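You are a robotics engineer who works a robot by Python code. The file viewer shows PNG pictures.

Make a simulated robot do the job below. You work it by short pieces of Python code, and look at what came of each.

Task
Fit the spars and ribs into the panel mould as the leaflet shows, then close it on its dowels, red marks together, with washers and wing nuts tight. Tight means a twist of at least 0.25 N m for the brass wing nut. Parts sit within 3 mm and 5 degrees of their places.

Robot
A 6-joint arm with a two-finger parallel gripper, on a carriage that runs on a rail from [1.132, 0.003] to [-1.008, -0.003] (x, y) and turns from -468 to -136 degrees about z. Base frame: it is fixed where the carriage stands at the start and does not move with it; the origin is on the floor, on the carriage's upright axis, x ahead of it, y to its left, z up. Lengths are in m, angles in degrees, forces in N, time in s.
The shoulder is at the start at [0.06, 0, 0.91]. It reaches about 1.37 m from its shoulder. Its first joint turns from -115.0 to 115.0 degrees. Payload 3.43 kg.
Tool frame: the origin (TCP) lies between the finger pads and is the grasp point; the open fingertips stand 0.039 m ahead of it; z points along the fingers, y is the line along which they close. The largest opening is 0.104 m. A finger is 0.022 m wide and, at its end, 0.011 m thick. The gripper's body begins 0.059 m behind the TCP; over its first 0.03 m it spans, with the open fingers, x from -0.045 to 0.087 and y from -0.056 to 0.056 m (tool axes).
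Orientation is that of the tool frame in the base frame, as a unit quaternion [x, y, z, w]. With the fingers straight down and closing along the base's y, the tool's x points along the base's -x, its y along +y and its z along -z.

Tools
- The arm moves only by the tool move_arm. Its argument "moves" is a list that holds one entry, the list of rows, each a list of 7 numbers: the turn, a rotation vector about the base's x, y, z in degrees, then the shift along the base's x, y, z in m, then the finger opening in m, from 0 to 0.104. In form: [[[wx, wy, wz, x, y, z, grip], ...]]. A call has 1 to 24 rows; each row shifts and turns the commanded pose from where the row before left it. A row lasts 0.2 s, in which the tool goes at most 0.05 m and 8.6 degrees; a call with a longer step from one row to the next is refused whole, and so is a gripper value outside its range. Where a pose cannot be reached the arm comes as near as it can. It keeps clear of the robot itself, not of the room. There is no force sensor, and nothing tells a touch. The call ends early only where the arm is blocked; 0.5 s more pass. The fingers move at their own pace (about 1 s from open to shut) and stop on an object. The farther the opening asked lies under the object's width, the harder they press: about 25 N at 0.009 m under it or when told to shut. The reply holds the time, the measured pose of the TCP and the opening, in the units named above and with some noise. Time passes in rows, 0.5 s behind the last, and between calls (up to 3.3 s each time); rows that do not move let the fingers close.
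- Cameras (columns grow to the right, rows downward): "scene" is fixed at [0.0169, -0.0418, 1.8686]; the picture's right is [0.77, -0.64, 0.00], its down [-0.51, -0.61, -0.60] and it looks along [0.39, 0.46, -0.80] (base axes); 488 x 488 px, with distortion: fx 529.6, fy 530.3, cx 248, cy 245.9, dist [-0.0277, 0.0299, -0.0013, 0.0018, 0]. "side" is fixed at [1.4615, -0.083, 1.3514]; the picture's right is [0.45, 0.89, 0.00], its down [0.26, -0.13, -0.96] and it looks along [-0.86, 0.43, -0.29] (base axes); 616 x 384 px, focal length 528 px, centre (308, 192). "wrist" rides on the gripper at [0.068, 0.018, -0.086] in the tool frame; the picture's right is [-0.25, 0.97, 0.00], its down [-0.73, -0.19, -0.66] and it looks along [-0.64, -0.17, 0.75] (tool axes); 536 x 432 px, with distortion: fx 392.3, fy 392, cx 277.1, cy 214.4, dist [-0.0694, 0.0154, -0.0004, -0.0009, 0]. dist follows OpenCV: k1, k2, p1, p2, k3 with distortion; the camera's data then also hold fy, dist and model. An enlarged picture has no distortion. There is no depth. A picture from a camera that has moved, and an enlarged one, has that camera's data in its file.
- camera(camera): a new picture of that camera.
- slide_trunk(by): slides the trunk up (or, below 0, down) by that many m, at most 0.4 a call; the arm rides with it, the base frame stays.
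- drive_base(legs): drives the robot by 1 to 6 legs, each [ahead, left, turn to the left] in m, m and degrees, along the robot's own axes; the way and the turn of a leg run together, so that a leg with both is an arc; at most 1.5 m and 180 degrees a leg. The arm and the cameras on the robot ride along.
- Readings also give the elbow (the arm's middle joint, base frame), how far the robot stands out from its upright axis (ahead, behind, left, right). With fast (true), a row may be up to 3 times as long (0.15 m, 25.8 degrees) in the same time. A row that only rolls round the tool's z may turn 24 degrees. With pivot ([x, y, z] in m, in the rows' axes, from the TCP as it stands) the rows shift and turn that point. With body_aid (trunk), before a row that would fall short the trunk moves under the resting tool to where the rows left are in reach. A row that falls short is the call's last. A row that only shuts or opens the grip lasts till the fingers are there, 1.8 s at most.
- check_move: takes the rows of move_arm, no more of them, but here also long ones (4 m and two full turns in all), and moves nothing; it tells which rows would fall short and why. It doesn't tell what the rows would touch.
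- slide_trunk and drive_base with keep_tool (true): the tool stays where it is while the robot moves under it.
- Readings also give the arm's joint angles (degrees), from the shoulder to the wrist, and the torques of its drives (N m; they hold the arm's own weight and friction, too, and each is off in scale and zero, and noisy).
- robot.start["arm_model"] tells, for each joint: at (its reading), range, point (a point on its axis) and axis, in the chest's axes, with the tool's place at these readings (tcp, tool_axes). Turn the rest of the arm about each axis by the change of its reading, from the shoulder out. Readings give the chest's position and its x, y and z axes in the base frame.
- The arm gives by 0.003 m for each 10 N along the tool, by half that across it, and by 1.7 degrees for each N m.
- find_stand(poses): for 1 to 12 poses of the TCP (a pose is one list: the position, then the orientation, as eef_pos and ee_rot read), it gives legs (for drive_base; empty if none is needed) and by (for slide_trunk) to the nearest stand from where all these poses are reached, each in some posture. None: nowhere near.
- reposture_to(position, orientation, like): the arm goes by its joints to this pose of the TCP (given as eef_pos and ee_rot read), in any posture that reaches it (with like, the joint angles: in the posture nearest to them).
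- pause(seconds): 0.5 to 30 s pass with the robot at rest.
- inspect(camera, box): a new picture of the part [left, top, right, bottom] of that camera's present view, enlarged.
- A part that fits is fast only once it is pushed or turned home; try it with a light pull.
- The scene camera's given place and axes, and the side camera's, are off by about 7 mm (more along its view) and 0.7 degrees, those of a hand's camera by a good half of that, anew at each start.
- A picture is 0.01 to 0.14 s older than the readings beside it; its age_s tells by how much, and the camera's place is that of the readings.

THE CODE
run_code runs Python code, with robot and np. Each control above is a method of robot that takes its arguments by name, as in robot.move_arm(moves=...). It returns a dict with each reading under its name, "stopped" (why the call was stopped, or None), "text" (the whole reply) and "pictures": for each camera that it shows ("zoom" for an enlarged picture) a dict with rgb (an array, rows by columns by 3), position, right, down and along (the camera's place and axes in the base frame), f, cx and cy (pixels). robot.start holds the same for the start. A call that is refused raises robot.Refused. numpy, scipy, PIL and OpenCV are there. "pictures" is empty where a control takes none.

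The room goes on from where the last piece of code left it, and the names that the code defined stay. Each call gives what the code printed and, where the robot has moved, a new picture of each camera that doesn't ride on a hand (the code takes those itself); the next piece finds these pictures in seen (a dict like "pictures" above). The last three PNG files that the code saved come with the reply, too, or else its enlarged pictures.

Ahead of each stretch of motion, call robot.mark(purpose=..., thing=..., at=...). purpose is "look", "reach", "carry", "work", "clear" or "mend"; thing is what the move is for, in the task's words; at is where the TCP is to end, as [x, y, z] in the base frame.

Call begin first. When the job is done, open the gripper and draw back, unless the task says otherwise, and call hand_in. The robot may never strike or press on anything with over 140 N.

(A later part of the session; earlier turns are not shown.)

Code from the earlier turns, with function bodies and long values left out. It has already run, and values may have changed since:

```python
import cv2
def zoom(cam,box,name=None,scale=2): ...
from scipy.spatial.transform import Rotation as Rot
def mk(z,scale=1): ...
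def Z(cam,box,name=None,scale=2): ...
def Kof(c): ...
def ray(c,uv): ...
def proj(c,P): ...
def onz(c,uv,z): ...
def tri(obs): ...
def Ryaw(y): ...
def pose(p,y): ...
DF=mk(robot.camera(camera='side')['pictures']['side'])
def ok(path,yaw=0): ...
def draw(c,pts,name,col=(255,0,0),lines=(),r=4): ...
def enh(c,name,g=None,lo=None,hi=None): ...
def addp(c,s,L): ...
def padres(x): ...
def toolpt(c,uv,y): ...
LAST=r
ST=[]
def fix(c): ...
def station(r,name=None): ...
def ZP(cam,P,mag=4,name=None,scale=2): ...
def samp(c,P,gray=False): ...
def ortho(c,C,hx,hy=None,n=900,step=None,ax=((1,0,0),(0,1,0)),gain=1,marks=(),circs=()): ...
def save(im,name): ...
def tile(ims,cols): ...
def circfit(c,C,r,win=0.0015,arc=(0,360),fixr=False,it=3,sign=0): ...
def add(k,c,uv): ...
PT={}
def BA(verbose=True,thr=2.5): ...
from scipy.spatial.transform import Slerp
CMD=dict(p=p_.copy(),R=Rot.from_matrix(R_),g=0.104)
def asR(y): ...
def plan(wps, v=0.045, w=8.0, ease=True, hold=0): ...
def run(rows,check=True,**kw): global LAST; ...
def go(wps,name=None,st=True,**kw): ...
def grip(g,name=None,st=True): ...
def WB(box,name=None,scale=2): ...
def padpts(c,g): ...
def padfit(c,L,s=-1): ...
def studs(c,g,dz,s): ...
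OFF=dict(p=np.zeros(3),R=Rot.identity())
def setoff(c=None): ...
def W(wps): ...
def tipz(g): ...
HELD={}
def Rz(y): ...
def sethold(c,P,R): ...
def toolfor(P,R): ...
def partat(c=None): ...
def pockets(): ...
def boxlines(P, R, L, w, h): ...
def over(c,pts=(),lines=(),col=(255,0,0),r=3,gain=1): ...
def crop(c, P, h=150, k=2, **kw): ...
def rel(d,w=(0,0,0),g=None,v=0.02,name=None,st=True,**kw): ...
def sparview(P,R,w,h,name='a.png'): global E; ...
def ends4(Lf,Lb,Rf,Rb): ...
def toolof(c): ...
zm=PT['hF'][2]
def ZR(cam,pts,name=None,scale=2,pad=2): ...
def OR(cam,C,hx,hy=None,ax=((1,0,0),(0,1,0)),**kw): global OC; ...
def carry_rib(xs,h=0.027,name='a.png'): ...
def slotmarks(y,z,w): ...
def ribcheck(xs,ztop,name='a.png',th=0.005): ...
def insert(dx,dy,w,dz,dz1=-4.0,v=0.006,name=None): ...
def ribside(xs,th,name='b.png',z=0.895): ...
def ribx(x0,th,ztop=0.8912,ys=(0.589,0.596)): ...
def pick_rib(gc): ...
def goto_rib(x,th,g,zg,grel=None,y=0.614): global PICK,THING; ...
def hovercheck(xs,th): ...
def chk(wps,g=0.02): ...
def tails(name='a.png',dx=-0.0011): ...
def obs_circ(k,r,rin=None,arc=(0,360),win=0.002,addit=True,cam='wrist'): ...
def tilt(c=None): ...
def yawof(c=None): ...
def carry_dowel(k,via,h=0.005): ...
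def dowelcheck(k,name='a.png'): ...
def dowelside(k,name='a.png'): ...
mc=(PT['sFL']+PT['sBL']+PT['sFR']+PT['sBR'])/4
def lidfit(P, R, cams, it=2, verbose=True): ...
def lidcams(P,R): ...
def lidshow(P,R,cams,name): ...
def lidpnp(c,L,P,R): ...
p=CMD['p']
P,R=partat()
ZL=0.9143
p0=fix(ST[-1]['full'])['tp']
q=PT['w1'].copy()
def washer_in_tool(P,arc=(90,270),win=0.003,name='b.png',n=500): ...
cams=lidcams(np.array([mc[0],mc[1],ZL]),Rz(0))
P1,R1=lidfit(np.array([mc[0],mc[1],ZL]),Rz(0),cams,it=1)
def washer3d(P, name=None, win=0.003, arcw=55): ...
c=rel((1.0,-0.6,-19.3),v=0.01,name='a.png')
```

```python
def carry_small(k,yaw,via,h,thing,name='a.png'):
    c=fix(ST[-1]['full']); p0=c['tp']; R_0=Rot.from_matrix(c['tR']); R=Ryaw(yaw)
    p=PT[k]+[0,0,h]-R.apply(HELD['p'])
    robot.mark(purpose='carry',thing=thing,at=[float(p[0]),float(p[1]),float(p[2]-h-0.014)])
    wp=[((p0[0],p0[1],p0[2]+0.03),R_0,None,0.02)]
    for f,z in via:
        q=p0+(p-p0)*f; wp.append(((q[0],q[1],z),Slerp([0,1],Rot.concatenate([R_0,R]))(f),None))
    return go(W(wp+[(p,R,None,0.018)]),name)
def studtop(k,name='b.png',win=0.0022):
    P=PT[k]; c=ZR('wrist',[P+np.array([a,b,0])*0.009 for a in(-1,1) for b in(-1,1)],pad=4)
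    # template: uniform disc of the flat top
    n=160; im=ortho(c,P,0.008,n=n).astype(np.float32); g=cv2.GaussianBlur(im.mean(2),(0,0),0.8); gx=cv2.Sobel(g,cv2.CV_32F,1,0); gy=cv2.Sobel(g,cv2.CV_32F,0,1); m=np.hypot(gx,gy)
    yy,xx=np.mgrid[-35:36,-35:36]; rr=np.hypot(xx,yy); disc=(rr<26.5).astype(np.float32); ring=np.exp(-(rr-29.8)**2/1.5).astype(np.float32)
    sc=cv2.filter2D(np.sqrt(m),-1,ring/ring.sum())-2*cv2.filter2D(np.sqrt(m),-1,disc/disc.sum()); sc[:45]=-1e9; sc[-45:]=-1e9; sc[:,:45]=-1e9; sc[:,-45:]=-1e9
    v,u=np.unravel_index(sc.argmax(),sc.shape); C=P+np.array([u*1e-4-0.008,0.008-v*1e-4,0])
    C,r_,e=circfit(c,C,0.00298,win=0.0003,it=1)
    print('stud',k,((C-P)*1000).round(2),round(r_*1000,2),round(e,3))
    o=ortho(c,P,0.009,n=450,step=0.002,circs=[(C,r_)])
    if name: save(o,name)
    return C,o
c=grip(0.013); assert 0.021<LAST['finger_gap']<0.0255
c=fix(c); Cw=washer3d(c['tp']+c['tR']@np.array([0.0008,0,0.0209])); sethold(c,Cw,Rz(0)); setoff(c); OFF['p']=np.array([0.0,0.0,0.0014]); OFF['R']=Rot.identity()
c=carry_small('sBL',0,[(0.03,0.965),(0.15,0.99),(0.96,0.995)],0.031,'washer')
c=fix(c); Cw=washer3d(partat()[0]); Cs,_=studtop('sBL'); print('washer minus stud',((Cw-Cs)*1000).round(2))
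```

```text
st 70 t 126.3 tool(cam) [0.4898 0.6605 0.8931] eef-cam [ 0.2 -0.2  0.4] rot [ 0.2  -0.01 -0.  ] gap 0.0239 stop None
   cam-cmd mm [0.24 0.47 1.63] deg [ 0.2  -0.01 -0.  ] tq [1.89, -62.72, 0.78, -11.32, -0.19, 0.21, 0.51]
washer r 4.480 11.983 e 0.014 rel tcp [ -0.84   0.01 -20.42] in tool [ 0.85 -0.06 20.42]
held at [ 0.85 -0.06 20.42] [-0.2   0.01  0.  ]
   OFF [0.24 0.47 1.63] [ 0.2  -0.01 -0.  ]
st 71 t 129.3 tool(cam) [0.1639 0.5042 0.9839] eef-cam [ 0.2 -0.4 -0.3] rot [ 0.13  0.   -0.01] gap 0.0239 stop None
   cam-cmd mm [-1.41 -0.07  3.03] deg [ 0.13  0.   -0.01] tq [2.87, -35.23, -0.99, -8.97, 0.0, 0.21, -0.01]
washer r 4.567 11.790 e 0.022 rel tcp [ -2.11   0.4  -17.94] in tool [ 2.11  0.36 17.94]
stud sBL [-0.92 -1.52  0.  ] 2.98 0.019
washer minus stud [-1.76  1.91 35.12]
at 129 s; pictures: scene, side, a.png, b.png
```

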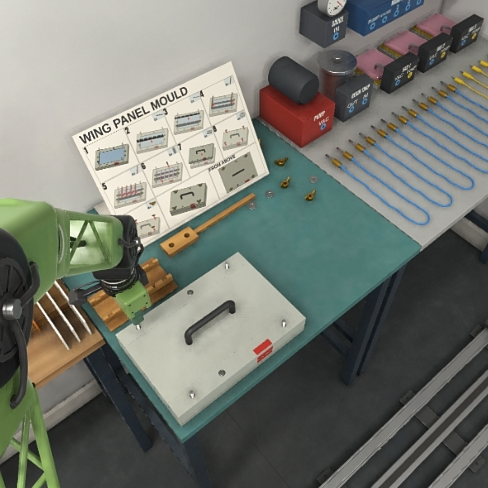

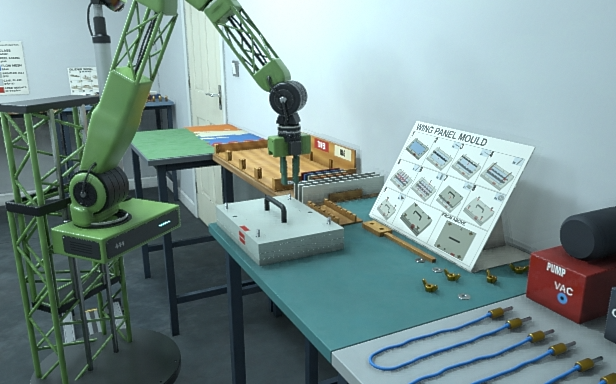

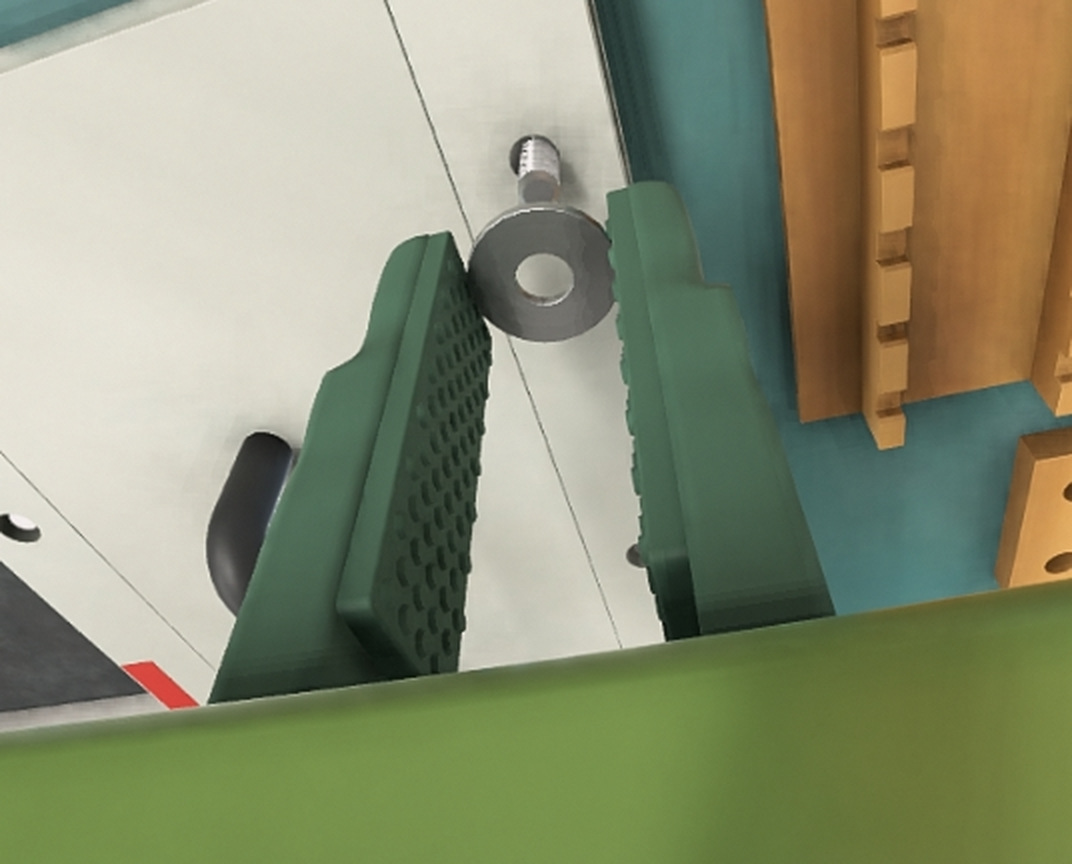

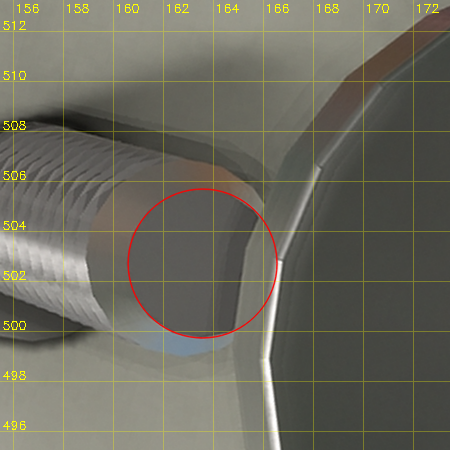

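```python
a=ST[70]['full']['im'][170:370,440:650]; b=ST[71]['full']['im'][170:370,440:650]
save(tile([cv2.resize(x,None,fx=2.8,fy=2.8,interpolation=cv2.INTER_CUBIC) for x in(a,b)],2),'a.png')
P,R=partat(); d=DF['p']-P; d[2]=0; d/=np.linalg.norm(d); ex=np.array([-d[1],d[0],0])
save(OR('side',PT['sBL']+[0,0,0.015],0.03,0.03,ax=(ex,(0,0,1)),n=700,gain=1.3,marks=[P,PT['sBL']]),'b.png'); print(P-Cs, ex)
```

```text
[-0.0005  0.0015  0.0326] [0.4155 0.9096 0.    ]
at 129 s; pictures: a.png, b.png
```

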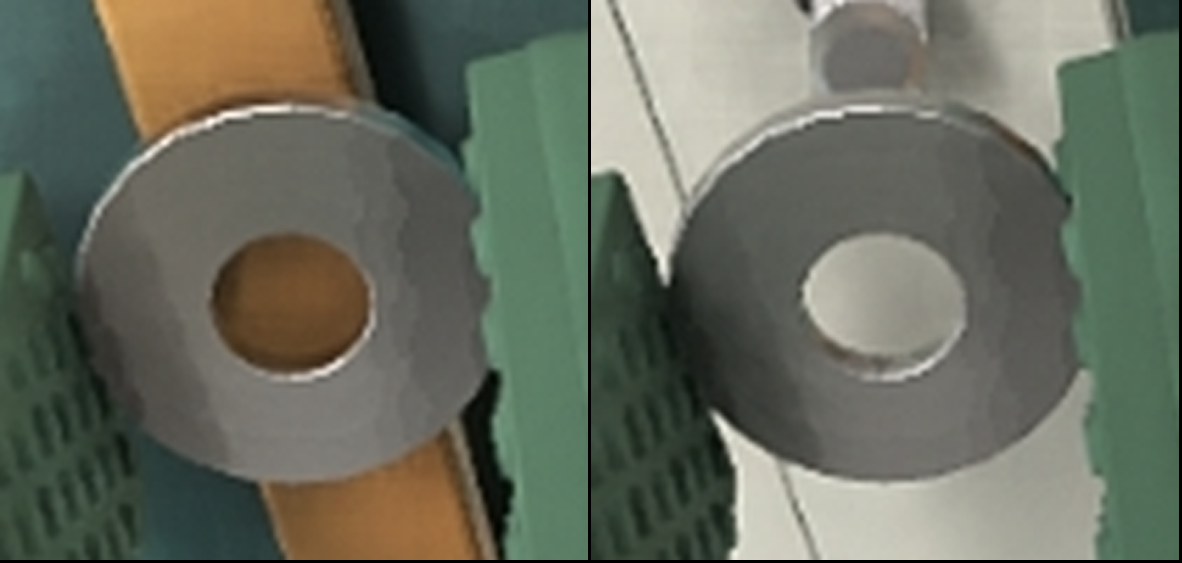

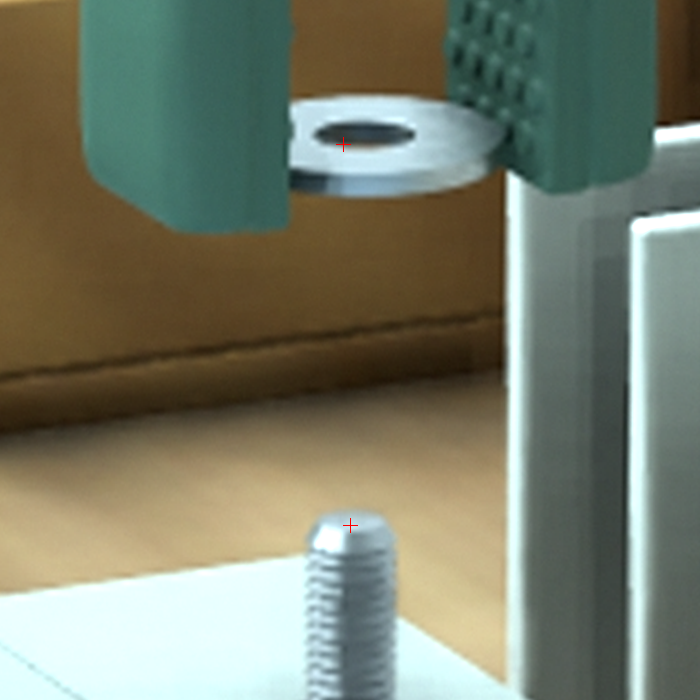

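```python
def lower(dx,dy,h,dz,w=(0,0,0),name='a.png',v=0.005):
    R=Rot.from_rotvec(w,degrees=True)*CMD['R']; p=CMD['p']
    return go([(p+np.array([dx,dy,-(h-6)])/1000,R,None,0.012),(p+np.array([dx,dy,dz])/1000,R,None,v)],name)
def studside(k,name='b.png',zc=0.0,hw=0.025,n=600,marks=()):
    P=PT[k]; d=DF['p']-P; d[2]=0; d/=np.linalg.norm(d); ex=np.array([-d[1],d[0],0])
    im=OR('side',P+[0,0,zc],hw,hw,ax=(ex,(0,0,1)),n=n,gain=1.2,step=0.005,marks=marks)
    if name: save(im,name)
    return im
c=lower(0.8,-1.6,31.5,-45.0); _=studside('sBL')
```

```text
st 72 t 131.1 tool(cam) [0.1658 0.5033 0.9389] eef-cam [0.4 1.1 0.9] rot [ 0.03  0.1  -0.07] gap 0.0239 stop None
   cam-cmd mm [-0.29  0.62  3.04] deg [ 0.03  0.1  -0.07] tq [2.48, -34.86, -2.75, -9.34, -0.14, -0.63, 0.04]
at 131 s; pictures: scene, side, a.png, b.png
```

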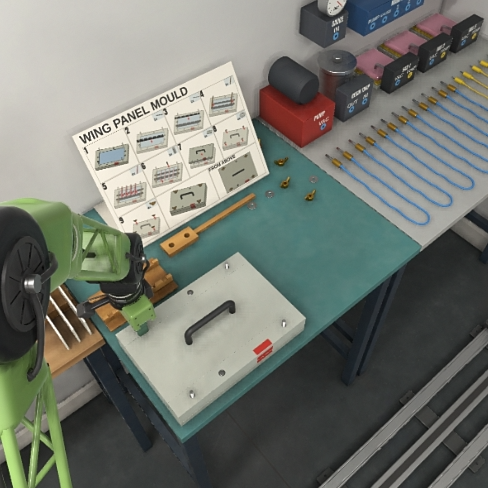

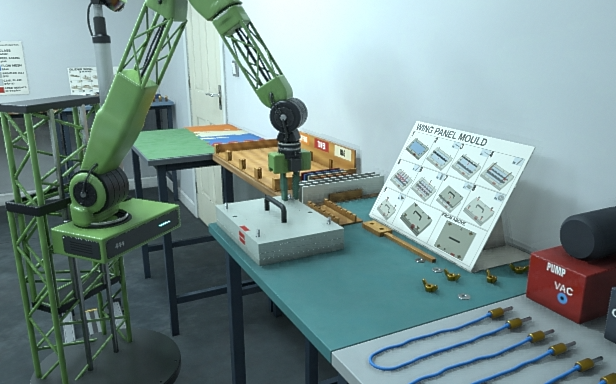

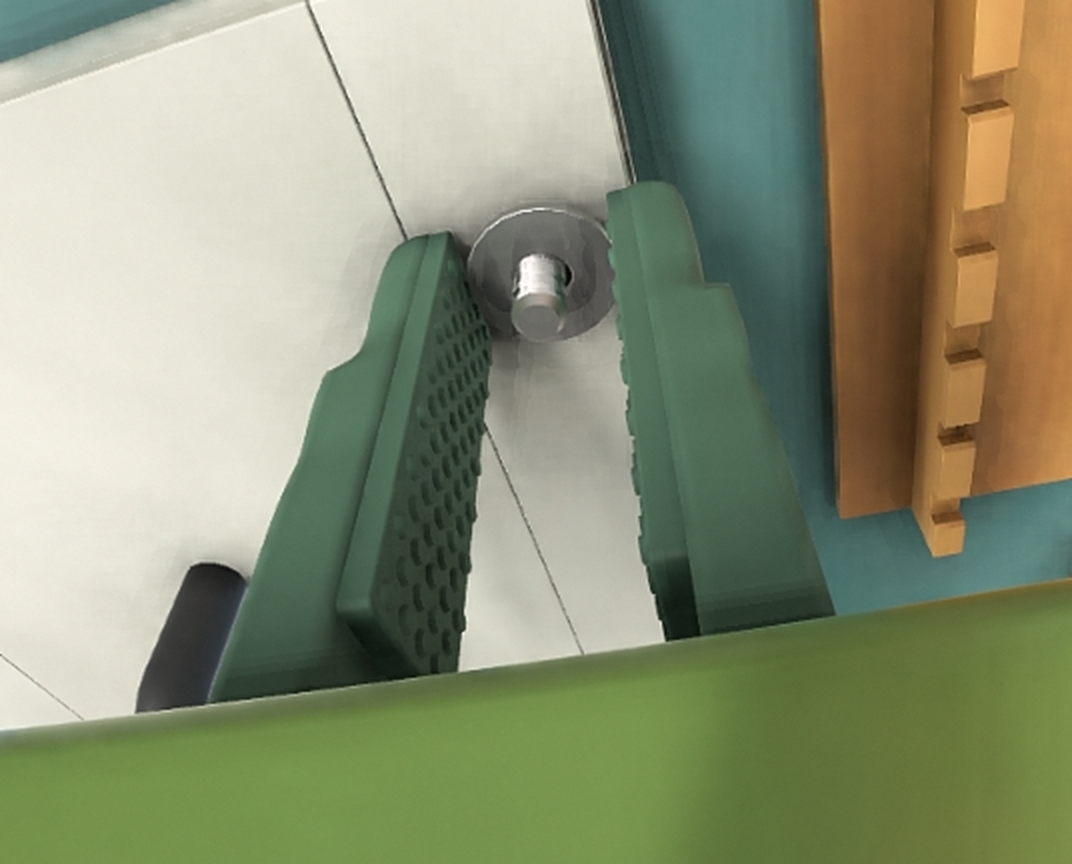

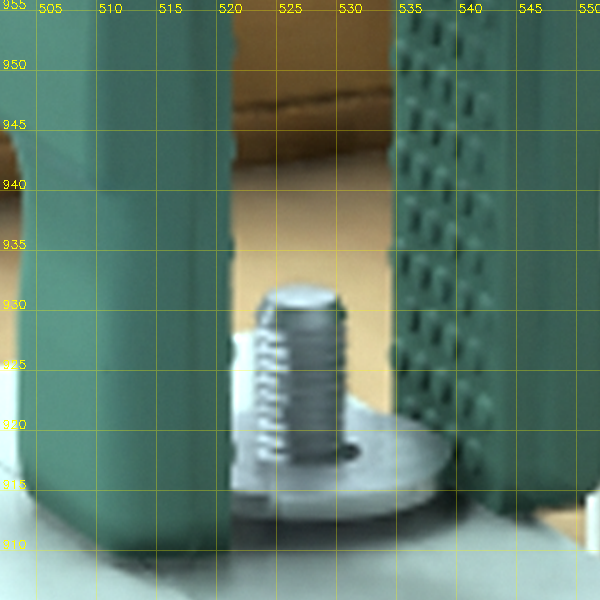

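```python
def goto_thing(q,yaw,g,grel,via,prev,thing,zend,name='a.png',up=0.03):
    c=fix(ST[-1]['full']); p0=c['tp']; R_0=Rot.from_matrix(c['tR']); R=asR(yaw); q=np.array(q,float)
    robot.mark(purpose='clear',thing=prev,at=[float(p0[0]),float(p0[1]),float(p0[2]+up)])
    if grel: grip(grel,st=False)
    robot.mark(purpose='reach',thing=thing,at=[float(q[0]),float(q[1]),zend])
    y0=yawof(c); 
    wp=[((p0[0],p0[1],p0[2]+up),Ryaw(y0),None,0.02)]
    for f,z in via:
        s=p0+(q-p0)*f; wp.append(((s[0],s[1],z),Slerp([0,1],Rot.concatenate([Ryaw(y0),R]))(f),g))
    return go(W(wp+[((q[0],q[1],q[2]+0.025),R,None,0.035),(q,R,None,0.016)]),name)
OFF['p']=np.array([0.0003,0.0003,0.0015]); OFF['R']=Rot.identity()
q=PT['w2']
c=goto_thing((q[0],q[1]-0.002,0.900),90,0.030,0.030,[(0.05,0.985),(0.6,0.975),(0.96,0.945)],'washer','washer',0.884)
Cw=washer3d(PT['w2'],'b.png'); print(tilt(),fix(c)['tp'])
save(studside('sBL',None,zc=-0.008,n=400),'c.png')
```

```text
st 73 t 135.3 tool(cam) [0.5794 0.6384 0.9017] eef-cam [-0.5  0.9  0.4] rot [ 0.01  0.05 90.07] gap 0.0302 stop None
   cam-cmd mm [0.28 0.67 3.18] deg [-0.02  0.03  0.07] tq [2.73, -63.56, -1.42, -13.55, 0.2, 0.27, 0.42]
washer r 4.473 12.013 e 0.001 rel tcp [  0.25   2.03 -38.88] in tool [-2.04 -0.28 38.88]
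[ 0.0243 -0.0338  0.    ] [0.5794 0.6384 0.9017]
at 135 s; pictures: scene, side, a.png, b.png, c.png
```

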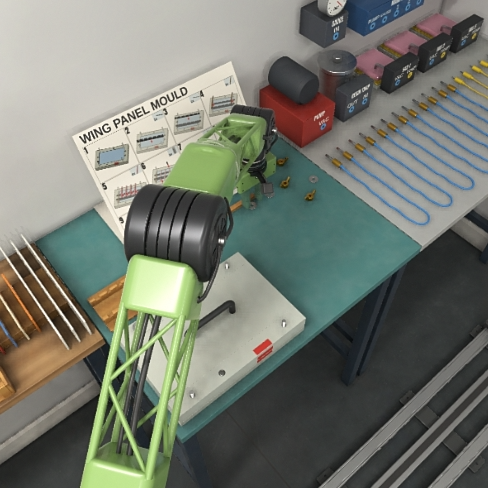

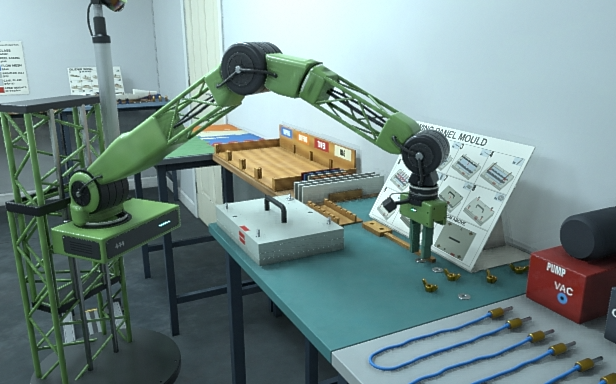

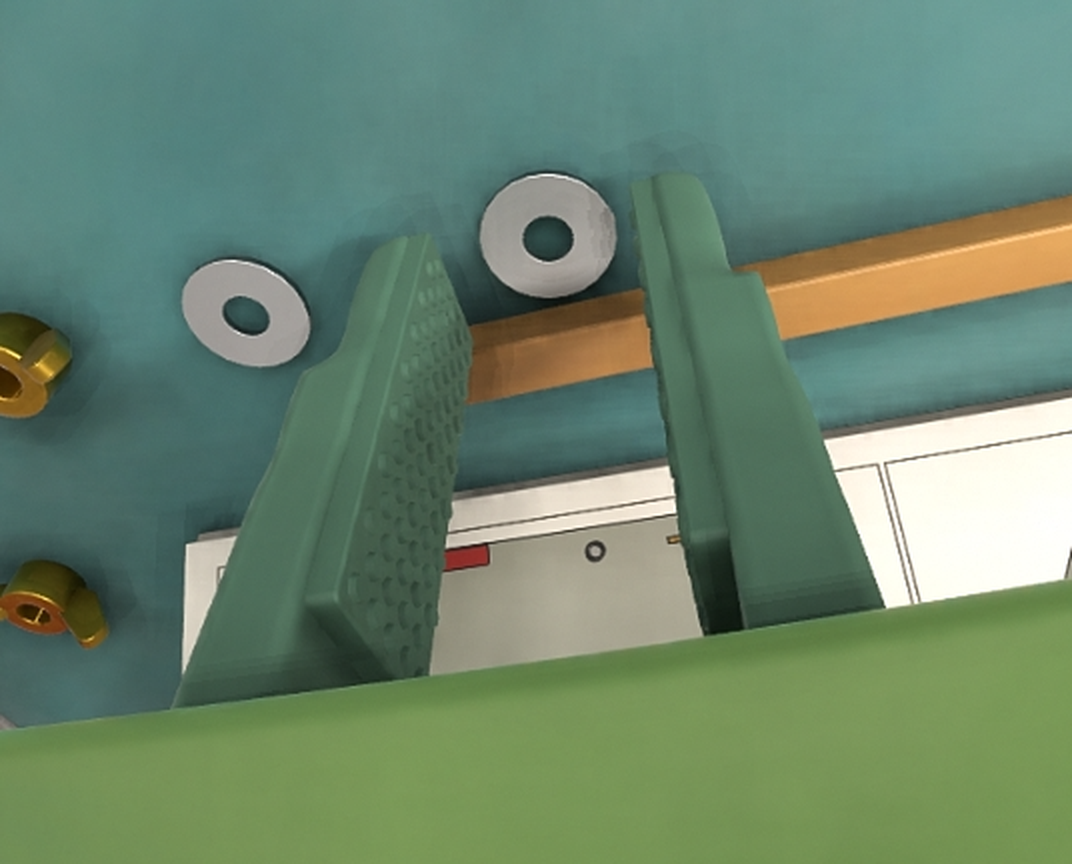

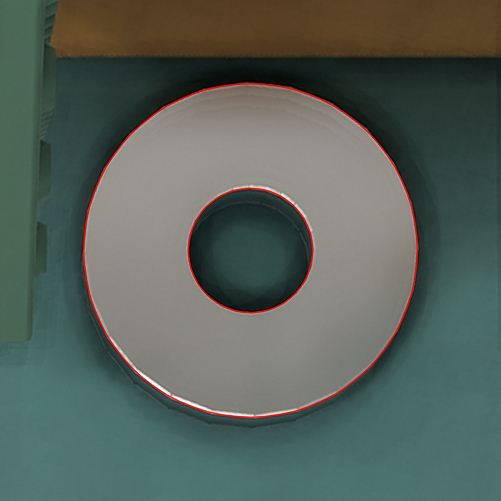

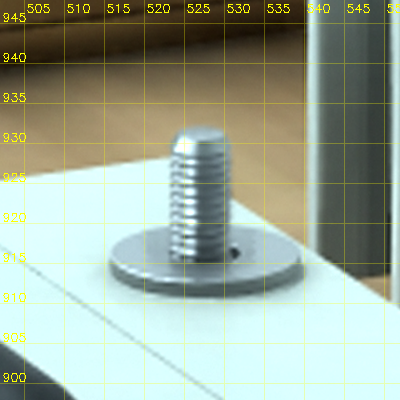

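```python
c=rel((0.25,0,-18.2),v=0.007,name='a.png')
Cw=washer3d(PT['w2'],'b.png')
```

```text
st 74 t 136.2 tool(cam) [0.5791 0.6381 0.8855] eef-cam [-0.4  0.3 -0.2] rot [-0.06 -0.07 90.07] gap 0.029 stop None
   cam-cmd mm [-0.28  0.3   5.17] deg [ 0.01 -0.08  0.07] tq [2.51, -54.78, -0.75, -6.2, -0.1, 0.34, 0.25]
washer r 4.428 11.896 e 0.016 rel tcp [  0.4    2.16 -23.83] in tool [-2.15 -0.37 23.83]
at 136 s; pictures: scene, side, a.png, b.png
```

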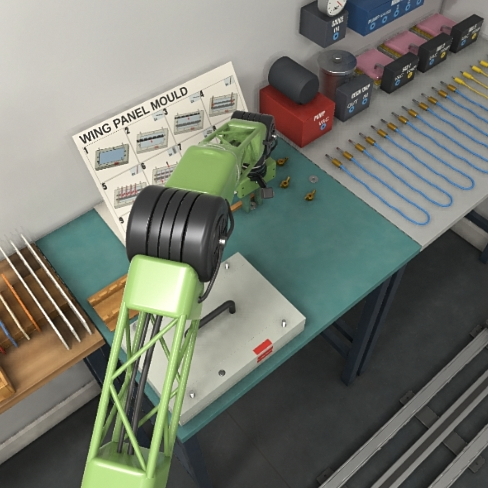

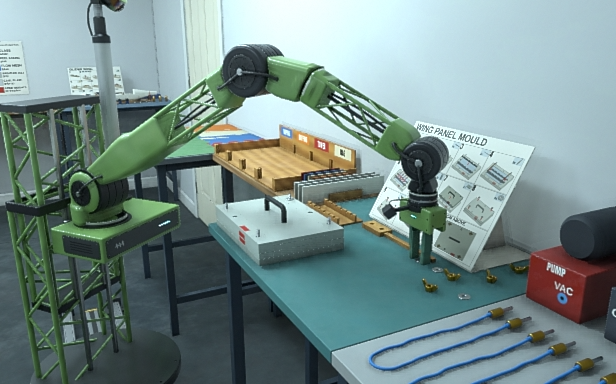

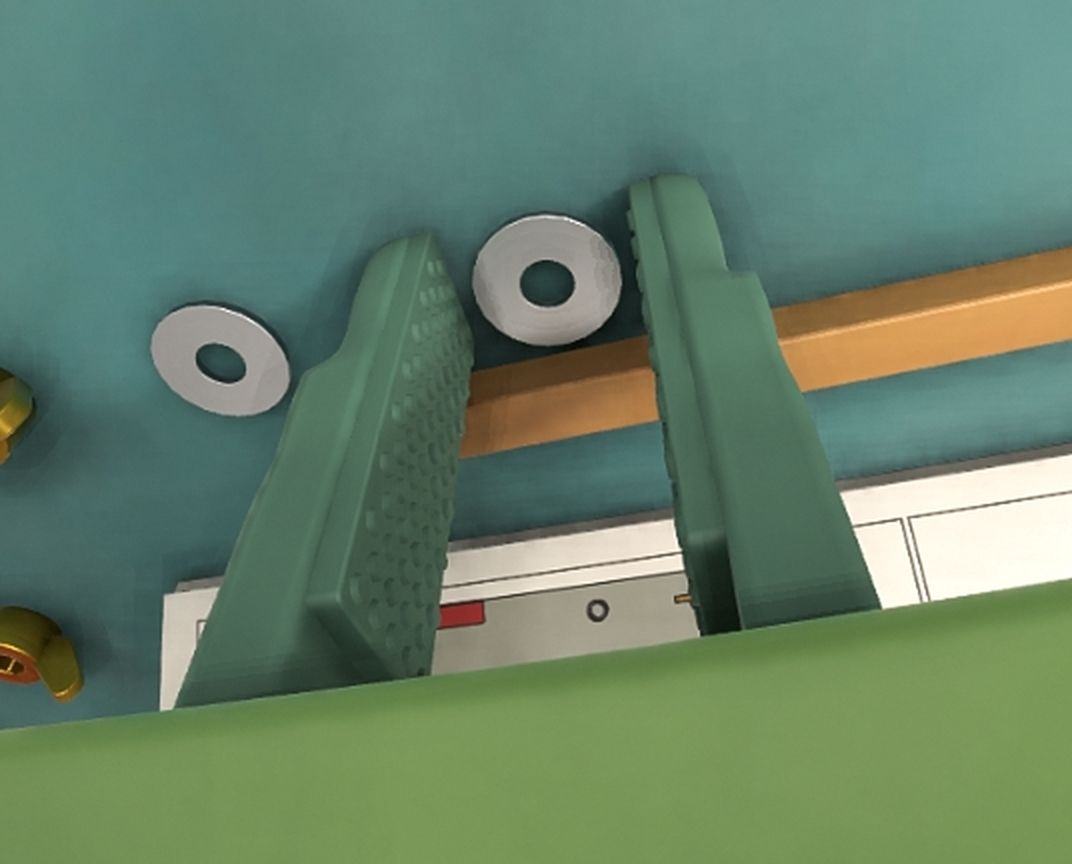

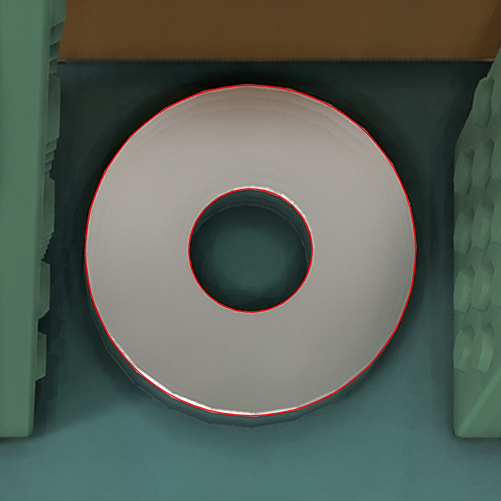

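```python
c=grip(0.013); print(LAST['finger_gap']); assert 0.021<LAST['finger_gap']<0.0255
c=fix(c); Cw=washer3d(c['tp']+c['tR']@np.array([-0.002,0,0.0225]))
robot.mark(purpose='carry',thing='washer',at=[float(PT['sFL'][0]),float(PT['sFL'][1]),0.939])
c=rel((0,0,25),v=0.01,name='a.png'); c=fix(c)
Cw=washer3d(c['tp']+c['tR']@np.array([-0.002,0,0.0225]),'b.png')
```

```text
st 75 t 137.0 tool(cam) [0.5792 0.6394 0.8849] eef-cam [ 0.5  0.6 -0.3] rot [-0.07  0.02 90.04] gap 0.0222 stop None
   cam-cmd mm [-0.25  1.64  4.57] deg [-0.05 -0.03  0.04] tq [1.64, -57.96, -0.38, -11.56, -0.33, -0.33, 0.57]
0.0222
washer r 4.456 11.944 e 0.017 rel tcp [  0.15   5.36 -22.49] in tool [-5.39 -0.14 22.49]
st 76 t 138.3 tool(cam) [0.5792 0.6389 0.9071] eef-cam [-0.3  0.8 -0.6] rot [ 0.01 -0.04 89.97] gap 0.0222 stop None
   cam-cmd mm [-0.17  1.14  1.82] deg [ 0.03 -0.02 -0.03] tq [3.2, -66.32, -0.85, -11.36, 0.26, -0.35, 0.16]
washer r 4.458 11.949 e 0.001 rel tcp [  0.13   5.35 -22.44] in tool [-5.33 -0.12 22.45]
at 138 s; pictures: scene, side, a.png, b.png
```

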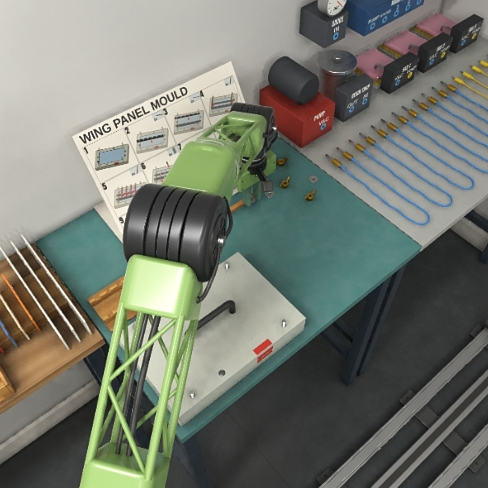

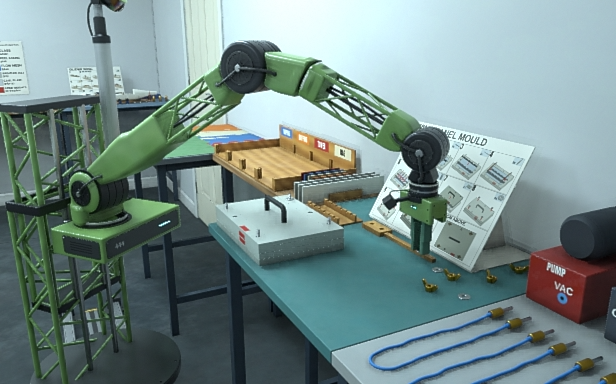

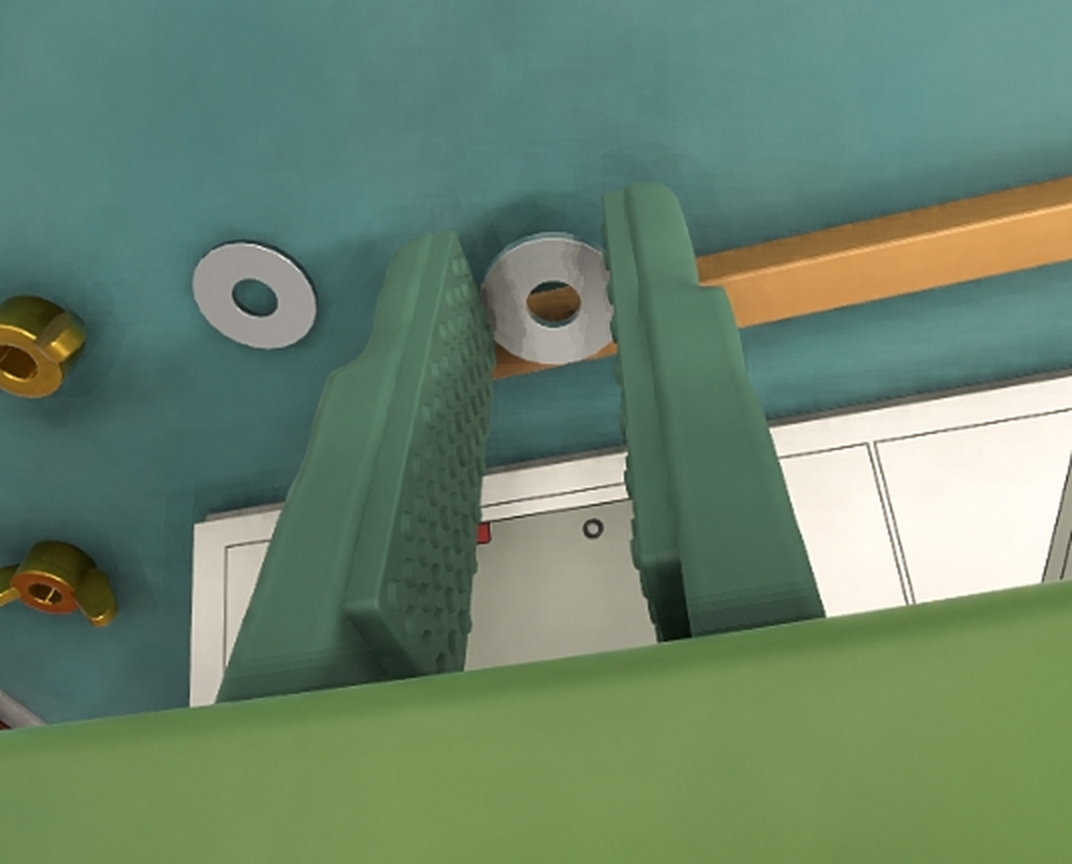

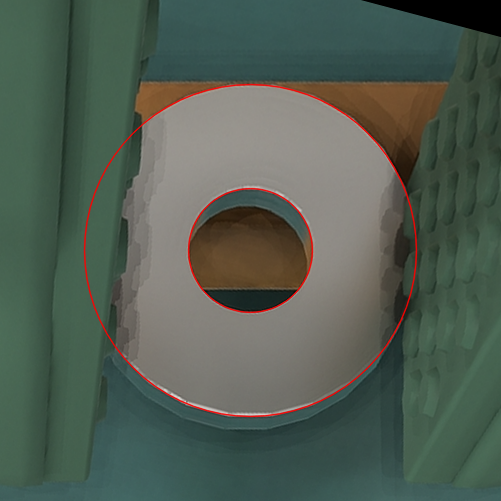

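```python
def carry_small(k,yaw,via,h,thing,name='a.png',up=0.03,v=0.045):
    c=fix(ST[-1]['full']); p0=c['tp']; R_0=Ryaw(yawof(c)); R=Ryaw(yaw)
    p=PT[k]+[0,0,h]-R.apply(HELD['p'])
    robot.mark(purpose='carry',thing=thing,at=[float(p[0]),float(p[1]),float(p[2]-h-0.014)])
    wp=[((p0[0],p0[1],p0[2]+up),R_0,None,0.02)]
    for f,z in via:
        q=p0+(p-p0)*f; wp.append(((q[0],q[1],z),Slerp([0,1],Rot.concatenate([R_0,R]))(f),None))
    return go(W(wp+[(p,R,None,0.018)]),name,v=v)
def heldshift(i,j,name=None):
    a=cv2.cvtColor(ST[i]['full']['im'][190:390,460:630],cv2.COLOR_RGB2GRAY); b=cv2.cvtColor(ST[j]['full']['im'][190:390,460:630],cv2.COLOR_RGB2GRAY)
    return tile([cv2.resize(ST[k]['full']['im'][180:390,445:655],None,fx=2.1,fy=2.1,interpolation=cv2.INTER_CUBIC) for k in(i,j)],2)
sethold(c,Cw,Rz(0)); OFF['p']=np.array([0.0,0.0,0.002]); OFF['R']=Rot.identity(); i0=len(ST)-1
c=carry_small('sFL',90,[(0.06,0.965),(0.35,1.0),(0.97,1.0)],0.033,'washer',name=None,up=0.02,v=0.04)
Cs,o=studtop('sFL',None); P,R=partat(); print('washer minus stud',((P-Cs)*1000).round(2))
save(tile([heldshift(i0,len(ST)-1),tile([o,studside('sFL',None,zc=0.016,n=450,marks=[PT['sFL'],PT['sFL']+P-Cs])],2)],1),'b.png')
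```

```text
held at [-5.33 -0.12 22.45] [ -0.01   0.04 -89.97]
st 77 t 142.0 tool(cam) [0.1642 0.3143 0.9861] eef-cam [0.3 0.8 0.6] rot [-0.04 -0.02 89.97] gap 0.0222 stop None
   cam-cmd mm [0.22 0.97 1.78] deg [-0.01 -0.04 -0.03] tq [2.5, -24.55, -3.4, -7.54, 0.02, 0.0, 0.16]
stud sFL [ 1.87 -1.09  0.  ] 2.98 0.012
washer minus stud [-1.64  2.06 32.78]
at 142 s; pictures: scene, side, b.png
```

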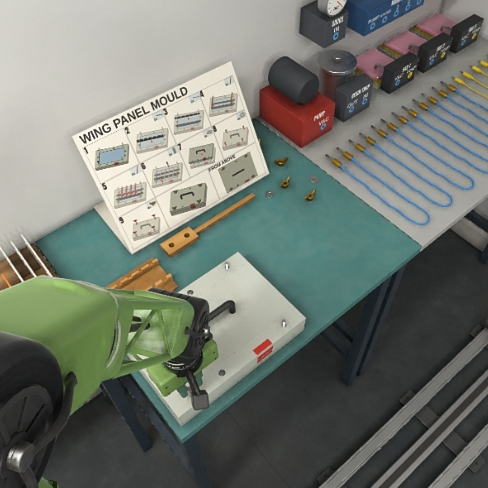

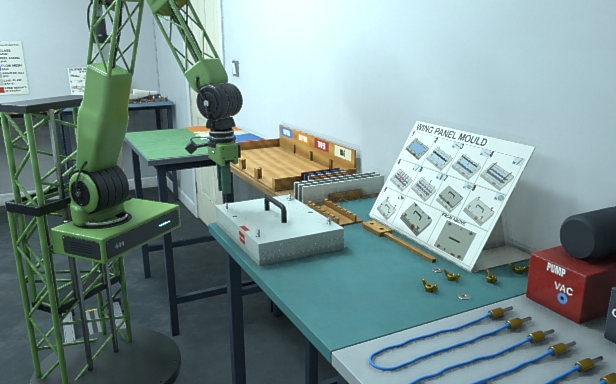

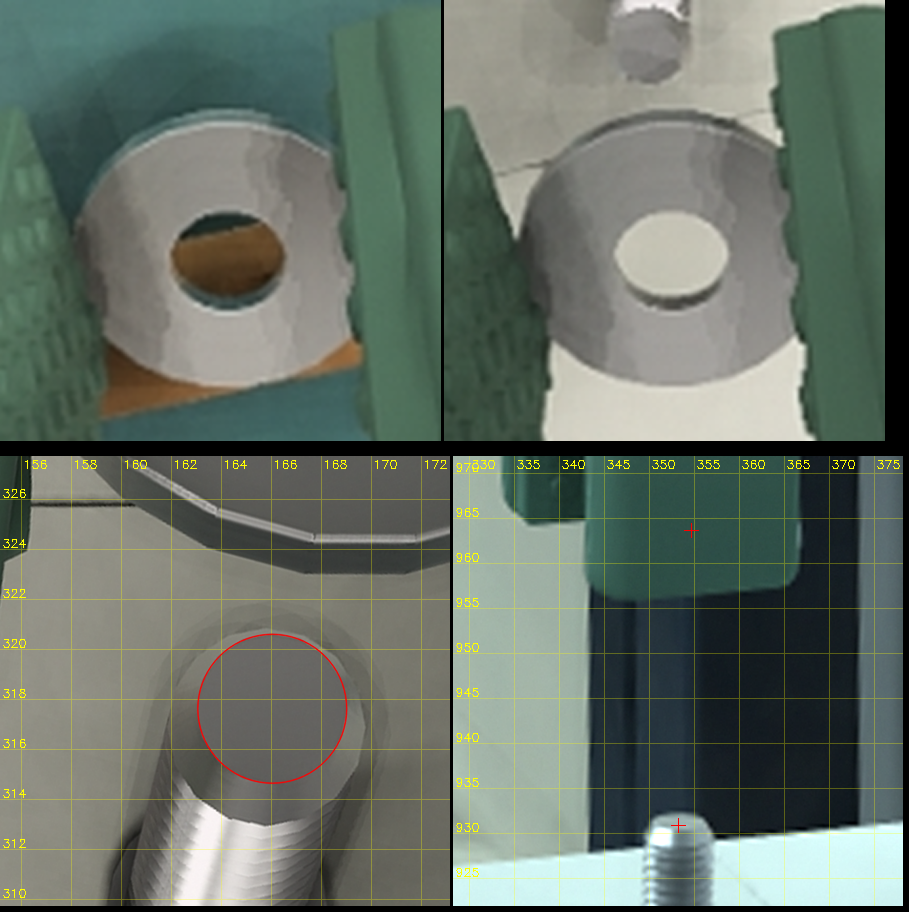

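```python
c=lower(1.6,-2.0,30.8,-45.6,v=0.004)
```

```text
st 78 t 144.2 tool(cam) [0.1643 0.3122 0.9404] eef-cam [0.  0.  0.4] rot [ 0.01 -0.04 90.08] gap 0.0222 stop None
   cam-cmd mm [-1.36  0.82  1.7 ] deg [ 0.03 -0.02  0.08] tq [4.05, -25.74, -0.2, -5.88, 0.09, 0.04, 0.65]
at 144 s; pictures: scene, side, a.png
```

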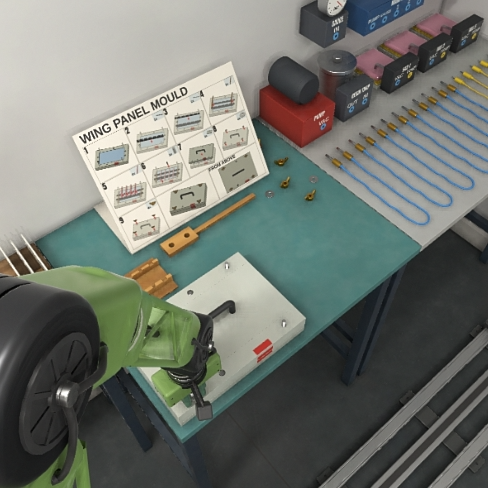

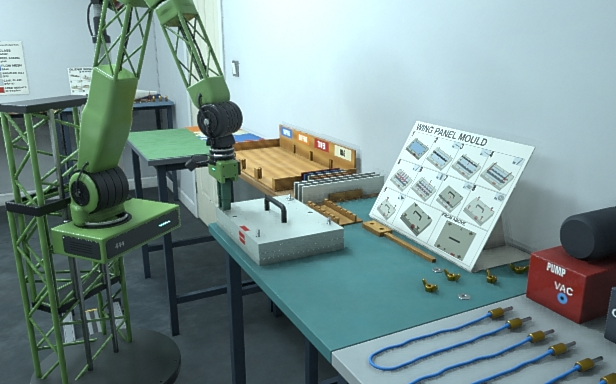

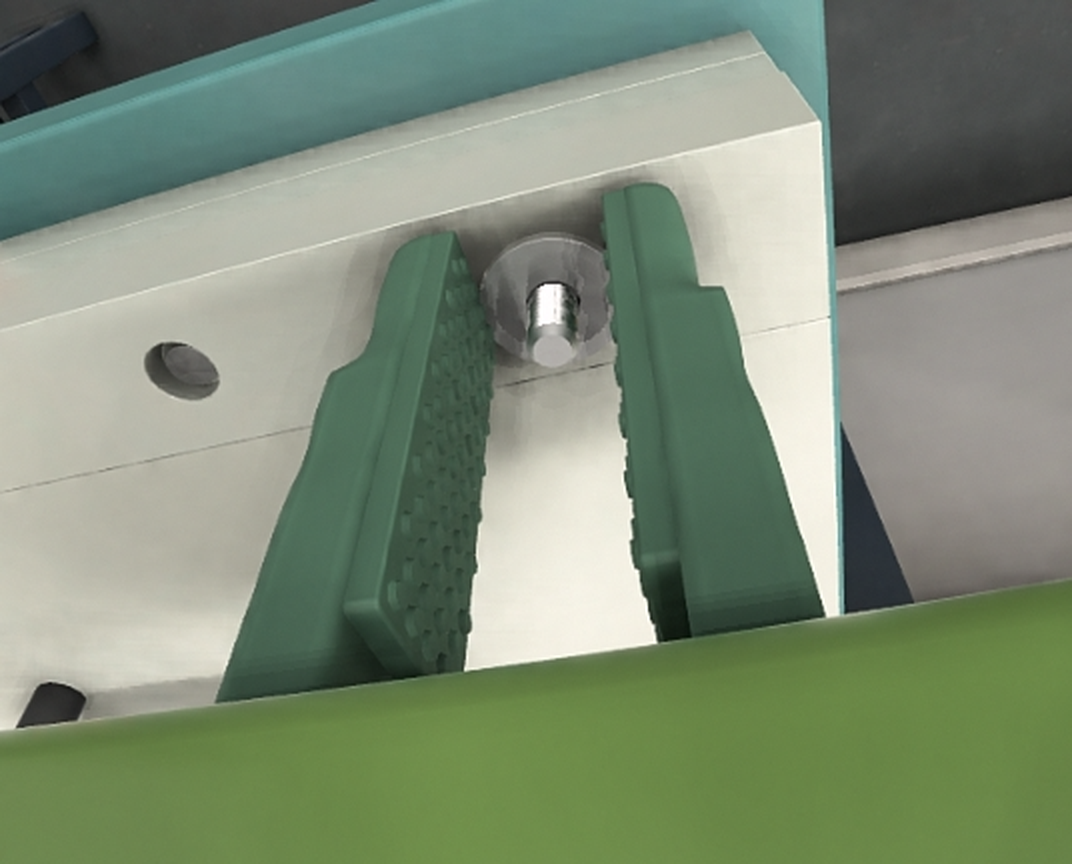

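```python
OFF['p']=np.array([0.0,0.0006,0.002]); q=PT['w3']
c=goto_thing((q[0],q[1],0.900),90,0.030,0.030,[(0.03,0.998),(0.45,1.0),(0.97,0.945)],'washer','washer',0.884)
Cw=washer3d(PT['w3'],'b.png'); print(tilt(),fix(c)['tp'])
save(studside('sFL',None,zc=-0.008,n=400),'c.png')
```

```text
st 79 t 148.9 tool(cam) [0.638  0.6413 0.8985] eef-cam [0.1 1.3 0.4] rot [ 0.01  0.01 90.04] gap 0.0292 stop None
   cam-cmd mm [-0.97  1.27  0.55] deg [-0.    0.01  0.04] tq [4.83, -69.9, 0.89, -12.78, -0.38, -0.01, 0.28]
washer r 4.435 11.887 e 0.001 rel tcp [  0.79   0.25 -36.88] in tool [-0.25 -0.8  36.88]
[ 0.0019 -0.0141  0.    ] [0.638  0.6413 0.8985]
at 149 s; pictures: scene, side, a.png, b.png, c.png
```

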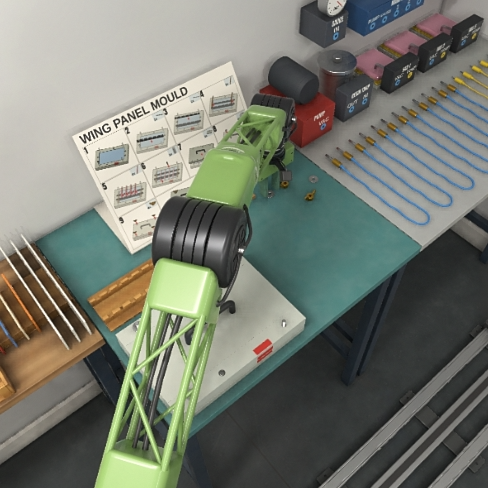

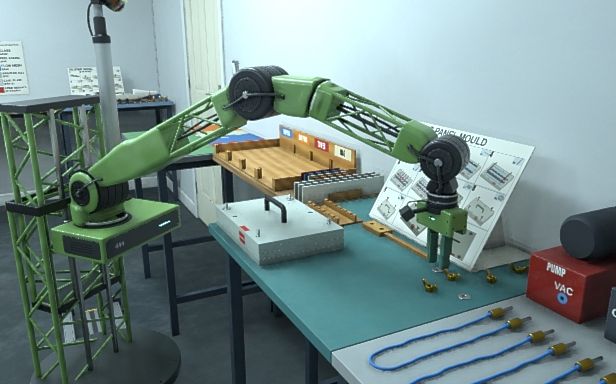

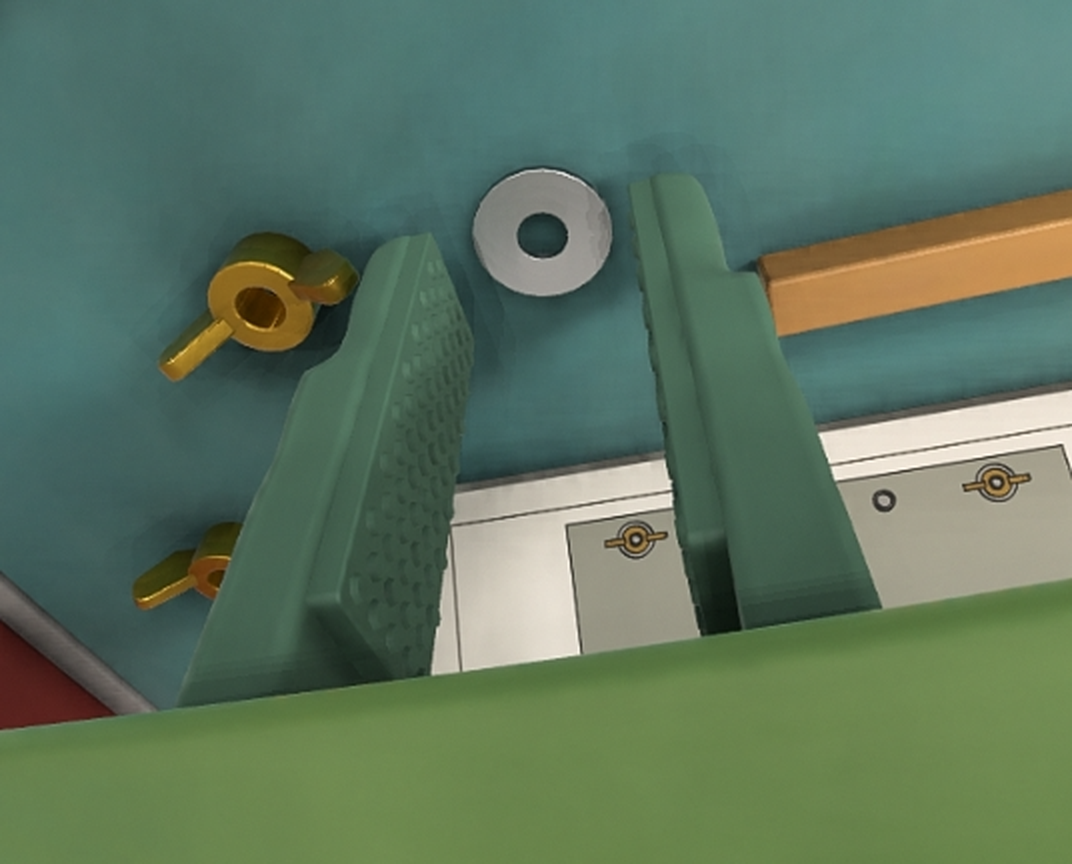

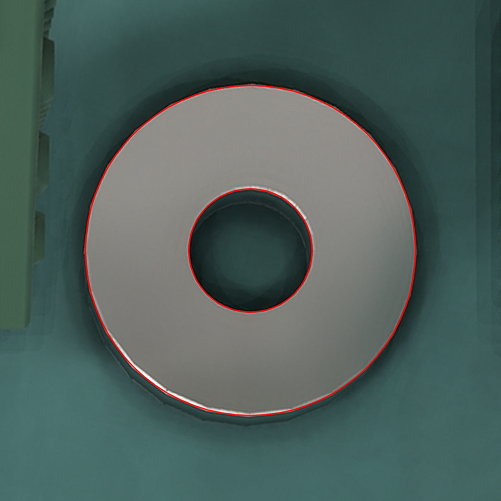

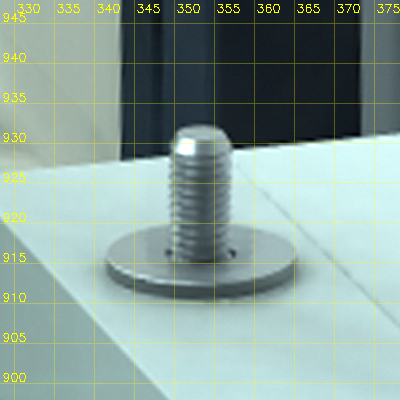

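```python
Wn2=ZR('wrist',[PT['n2']+np.array([a,b,z]) for a in(-.022,.022) for b in(-.022,.022) for z in(-.01,.012)],'c.png')
def pick_washer(k,Cw):
    c=fix(ST[-1]['full']); d=(Cw-c['tp'])*1000
    c=fix(rel((d[0],d[1],d[2]-2+24-1.2),v=0.007))
    Cw=washer3d(PT[k]); t=c['tR'].T@(Cw-c['tp'])*1000; assert abs(t[0])<2.5 and abs(t[1])<1.8 and t[2]<24.6
    c=fix(grip(0.013)); assert 0.021<LAST['finger_gap']<0.0255
    Cw=washer3d(c['tp']+c['tR']@np.array([t[0]/1000,0,0.0225]),'b.png',win=0.004); sethold(c,Cw,Rz(0)); return c
c=pick_washer('w3',Cw); i0=len(ST)-1; save(c['im'],'a.png')
```

```text
st 80 t 149.9 tool(cam) [0.6396 0.6401 0.8865] eef-cam [-0.   0.3  0.7] rot [-0.08 -0.12 89.92] gap 0.0292 stop None
   cam-cmd mm [-0.07 -0.18  4.57] deg [ 0.03 -0.13 -0.08] tq [3.34, -62.52, -2.62, -10.69, -0.34, 0.47, 0.57]
washer r 4.470 12.007 e 0.015 rel tcp [  0.24   0.85 -23.77] in tool [-0.84 -0.19 23.77]
st 81 t 150.7 tool(cam) [0.6385 0.6401 0.8847] eef-cam [-0.2  0.5  0.2] rot [-0.07  0.03 90.  ] gap 0.0238 stop None
   cam-cmd mm [-1.25 -0.23  2.8 ] deg [-0.06 -0.02 -0.  ] tq [2.11, -65.79, 1.41, -9.97, -0.16, -0.16, 0.09]
washer r 4.449 11.938 e 0.001 rel tcp [  0.11   0.92 -22.6 ] in tool [-0.95 -0.1  22.6 ]
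held at [-0.95 -0.1  22.6 ] [  0.07  -0.03 -90.  ]
at 151 s; pictures: scene, side, c.png, b.png, a.png
```

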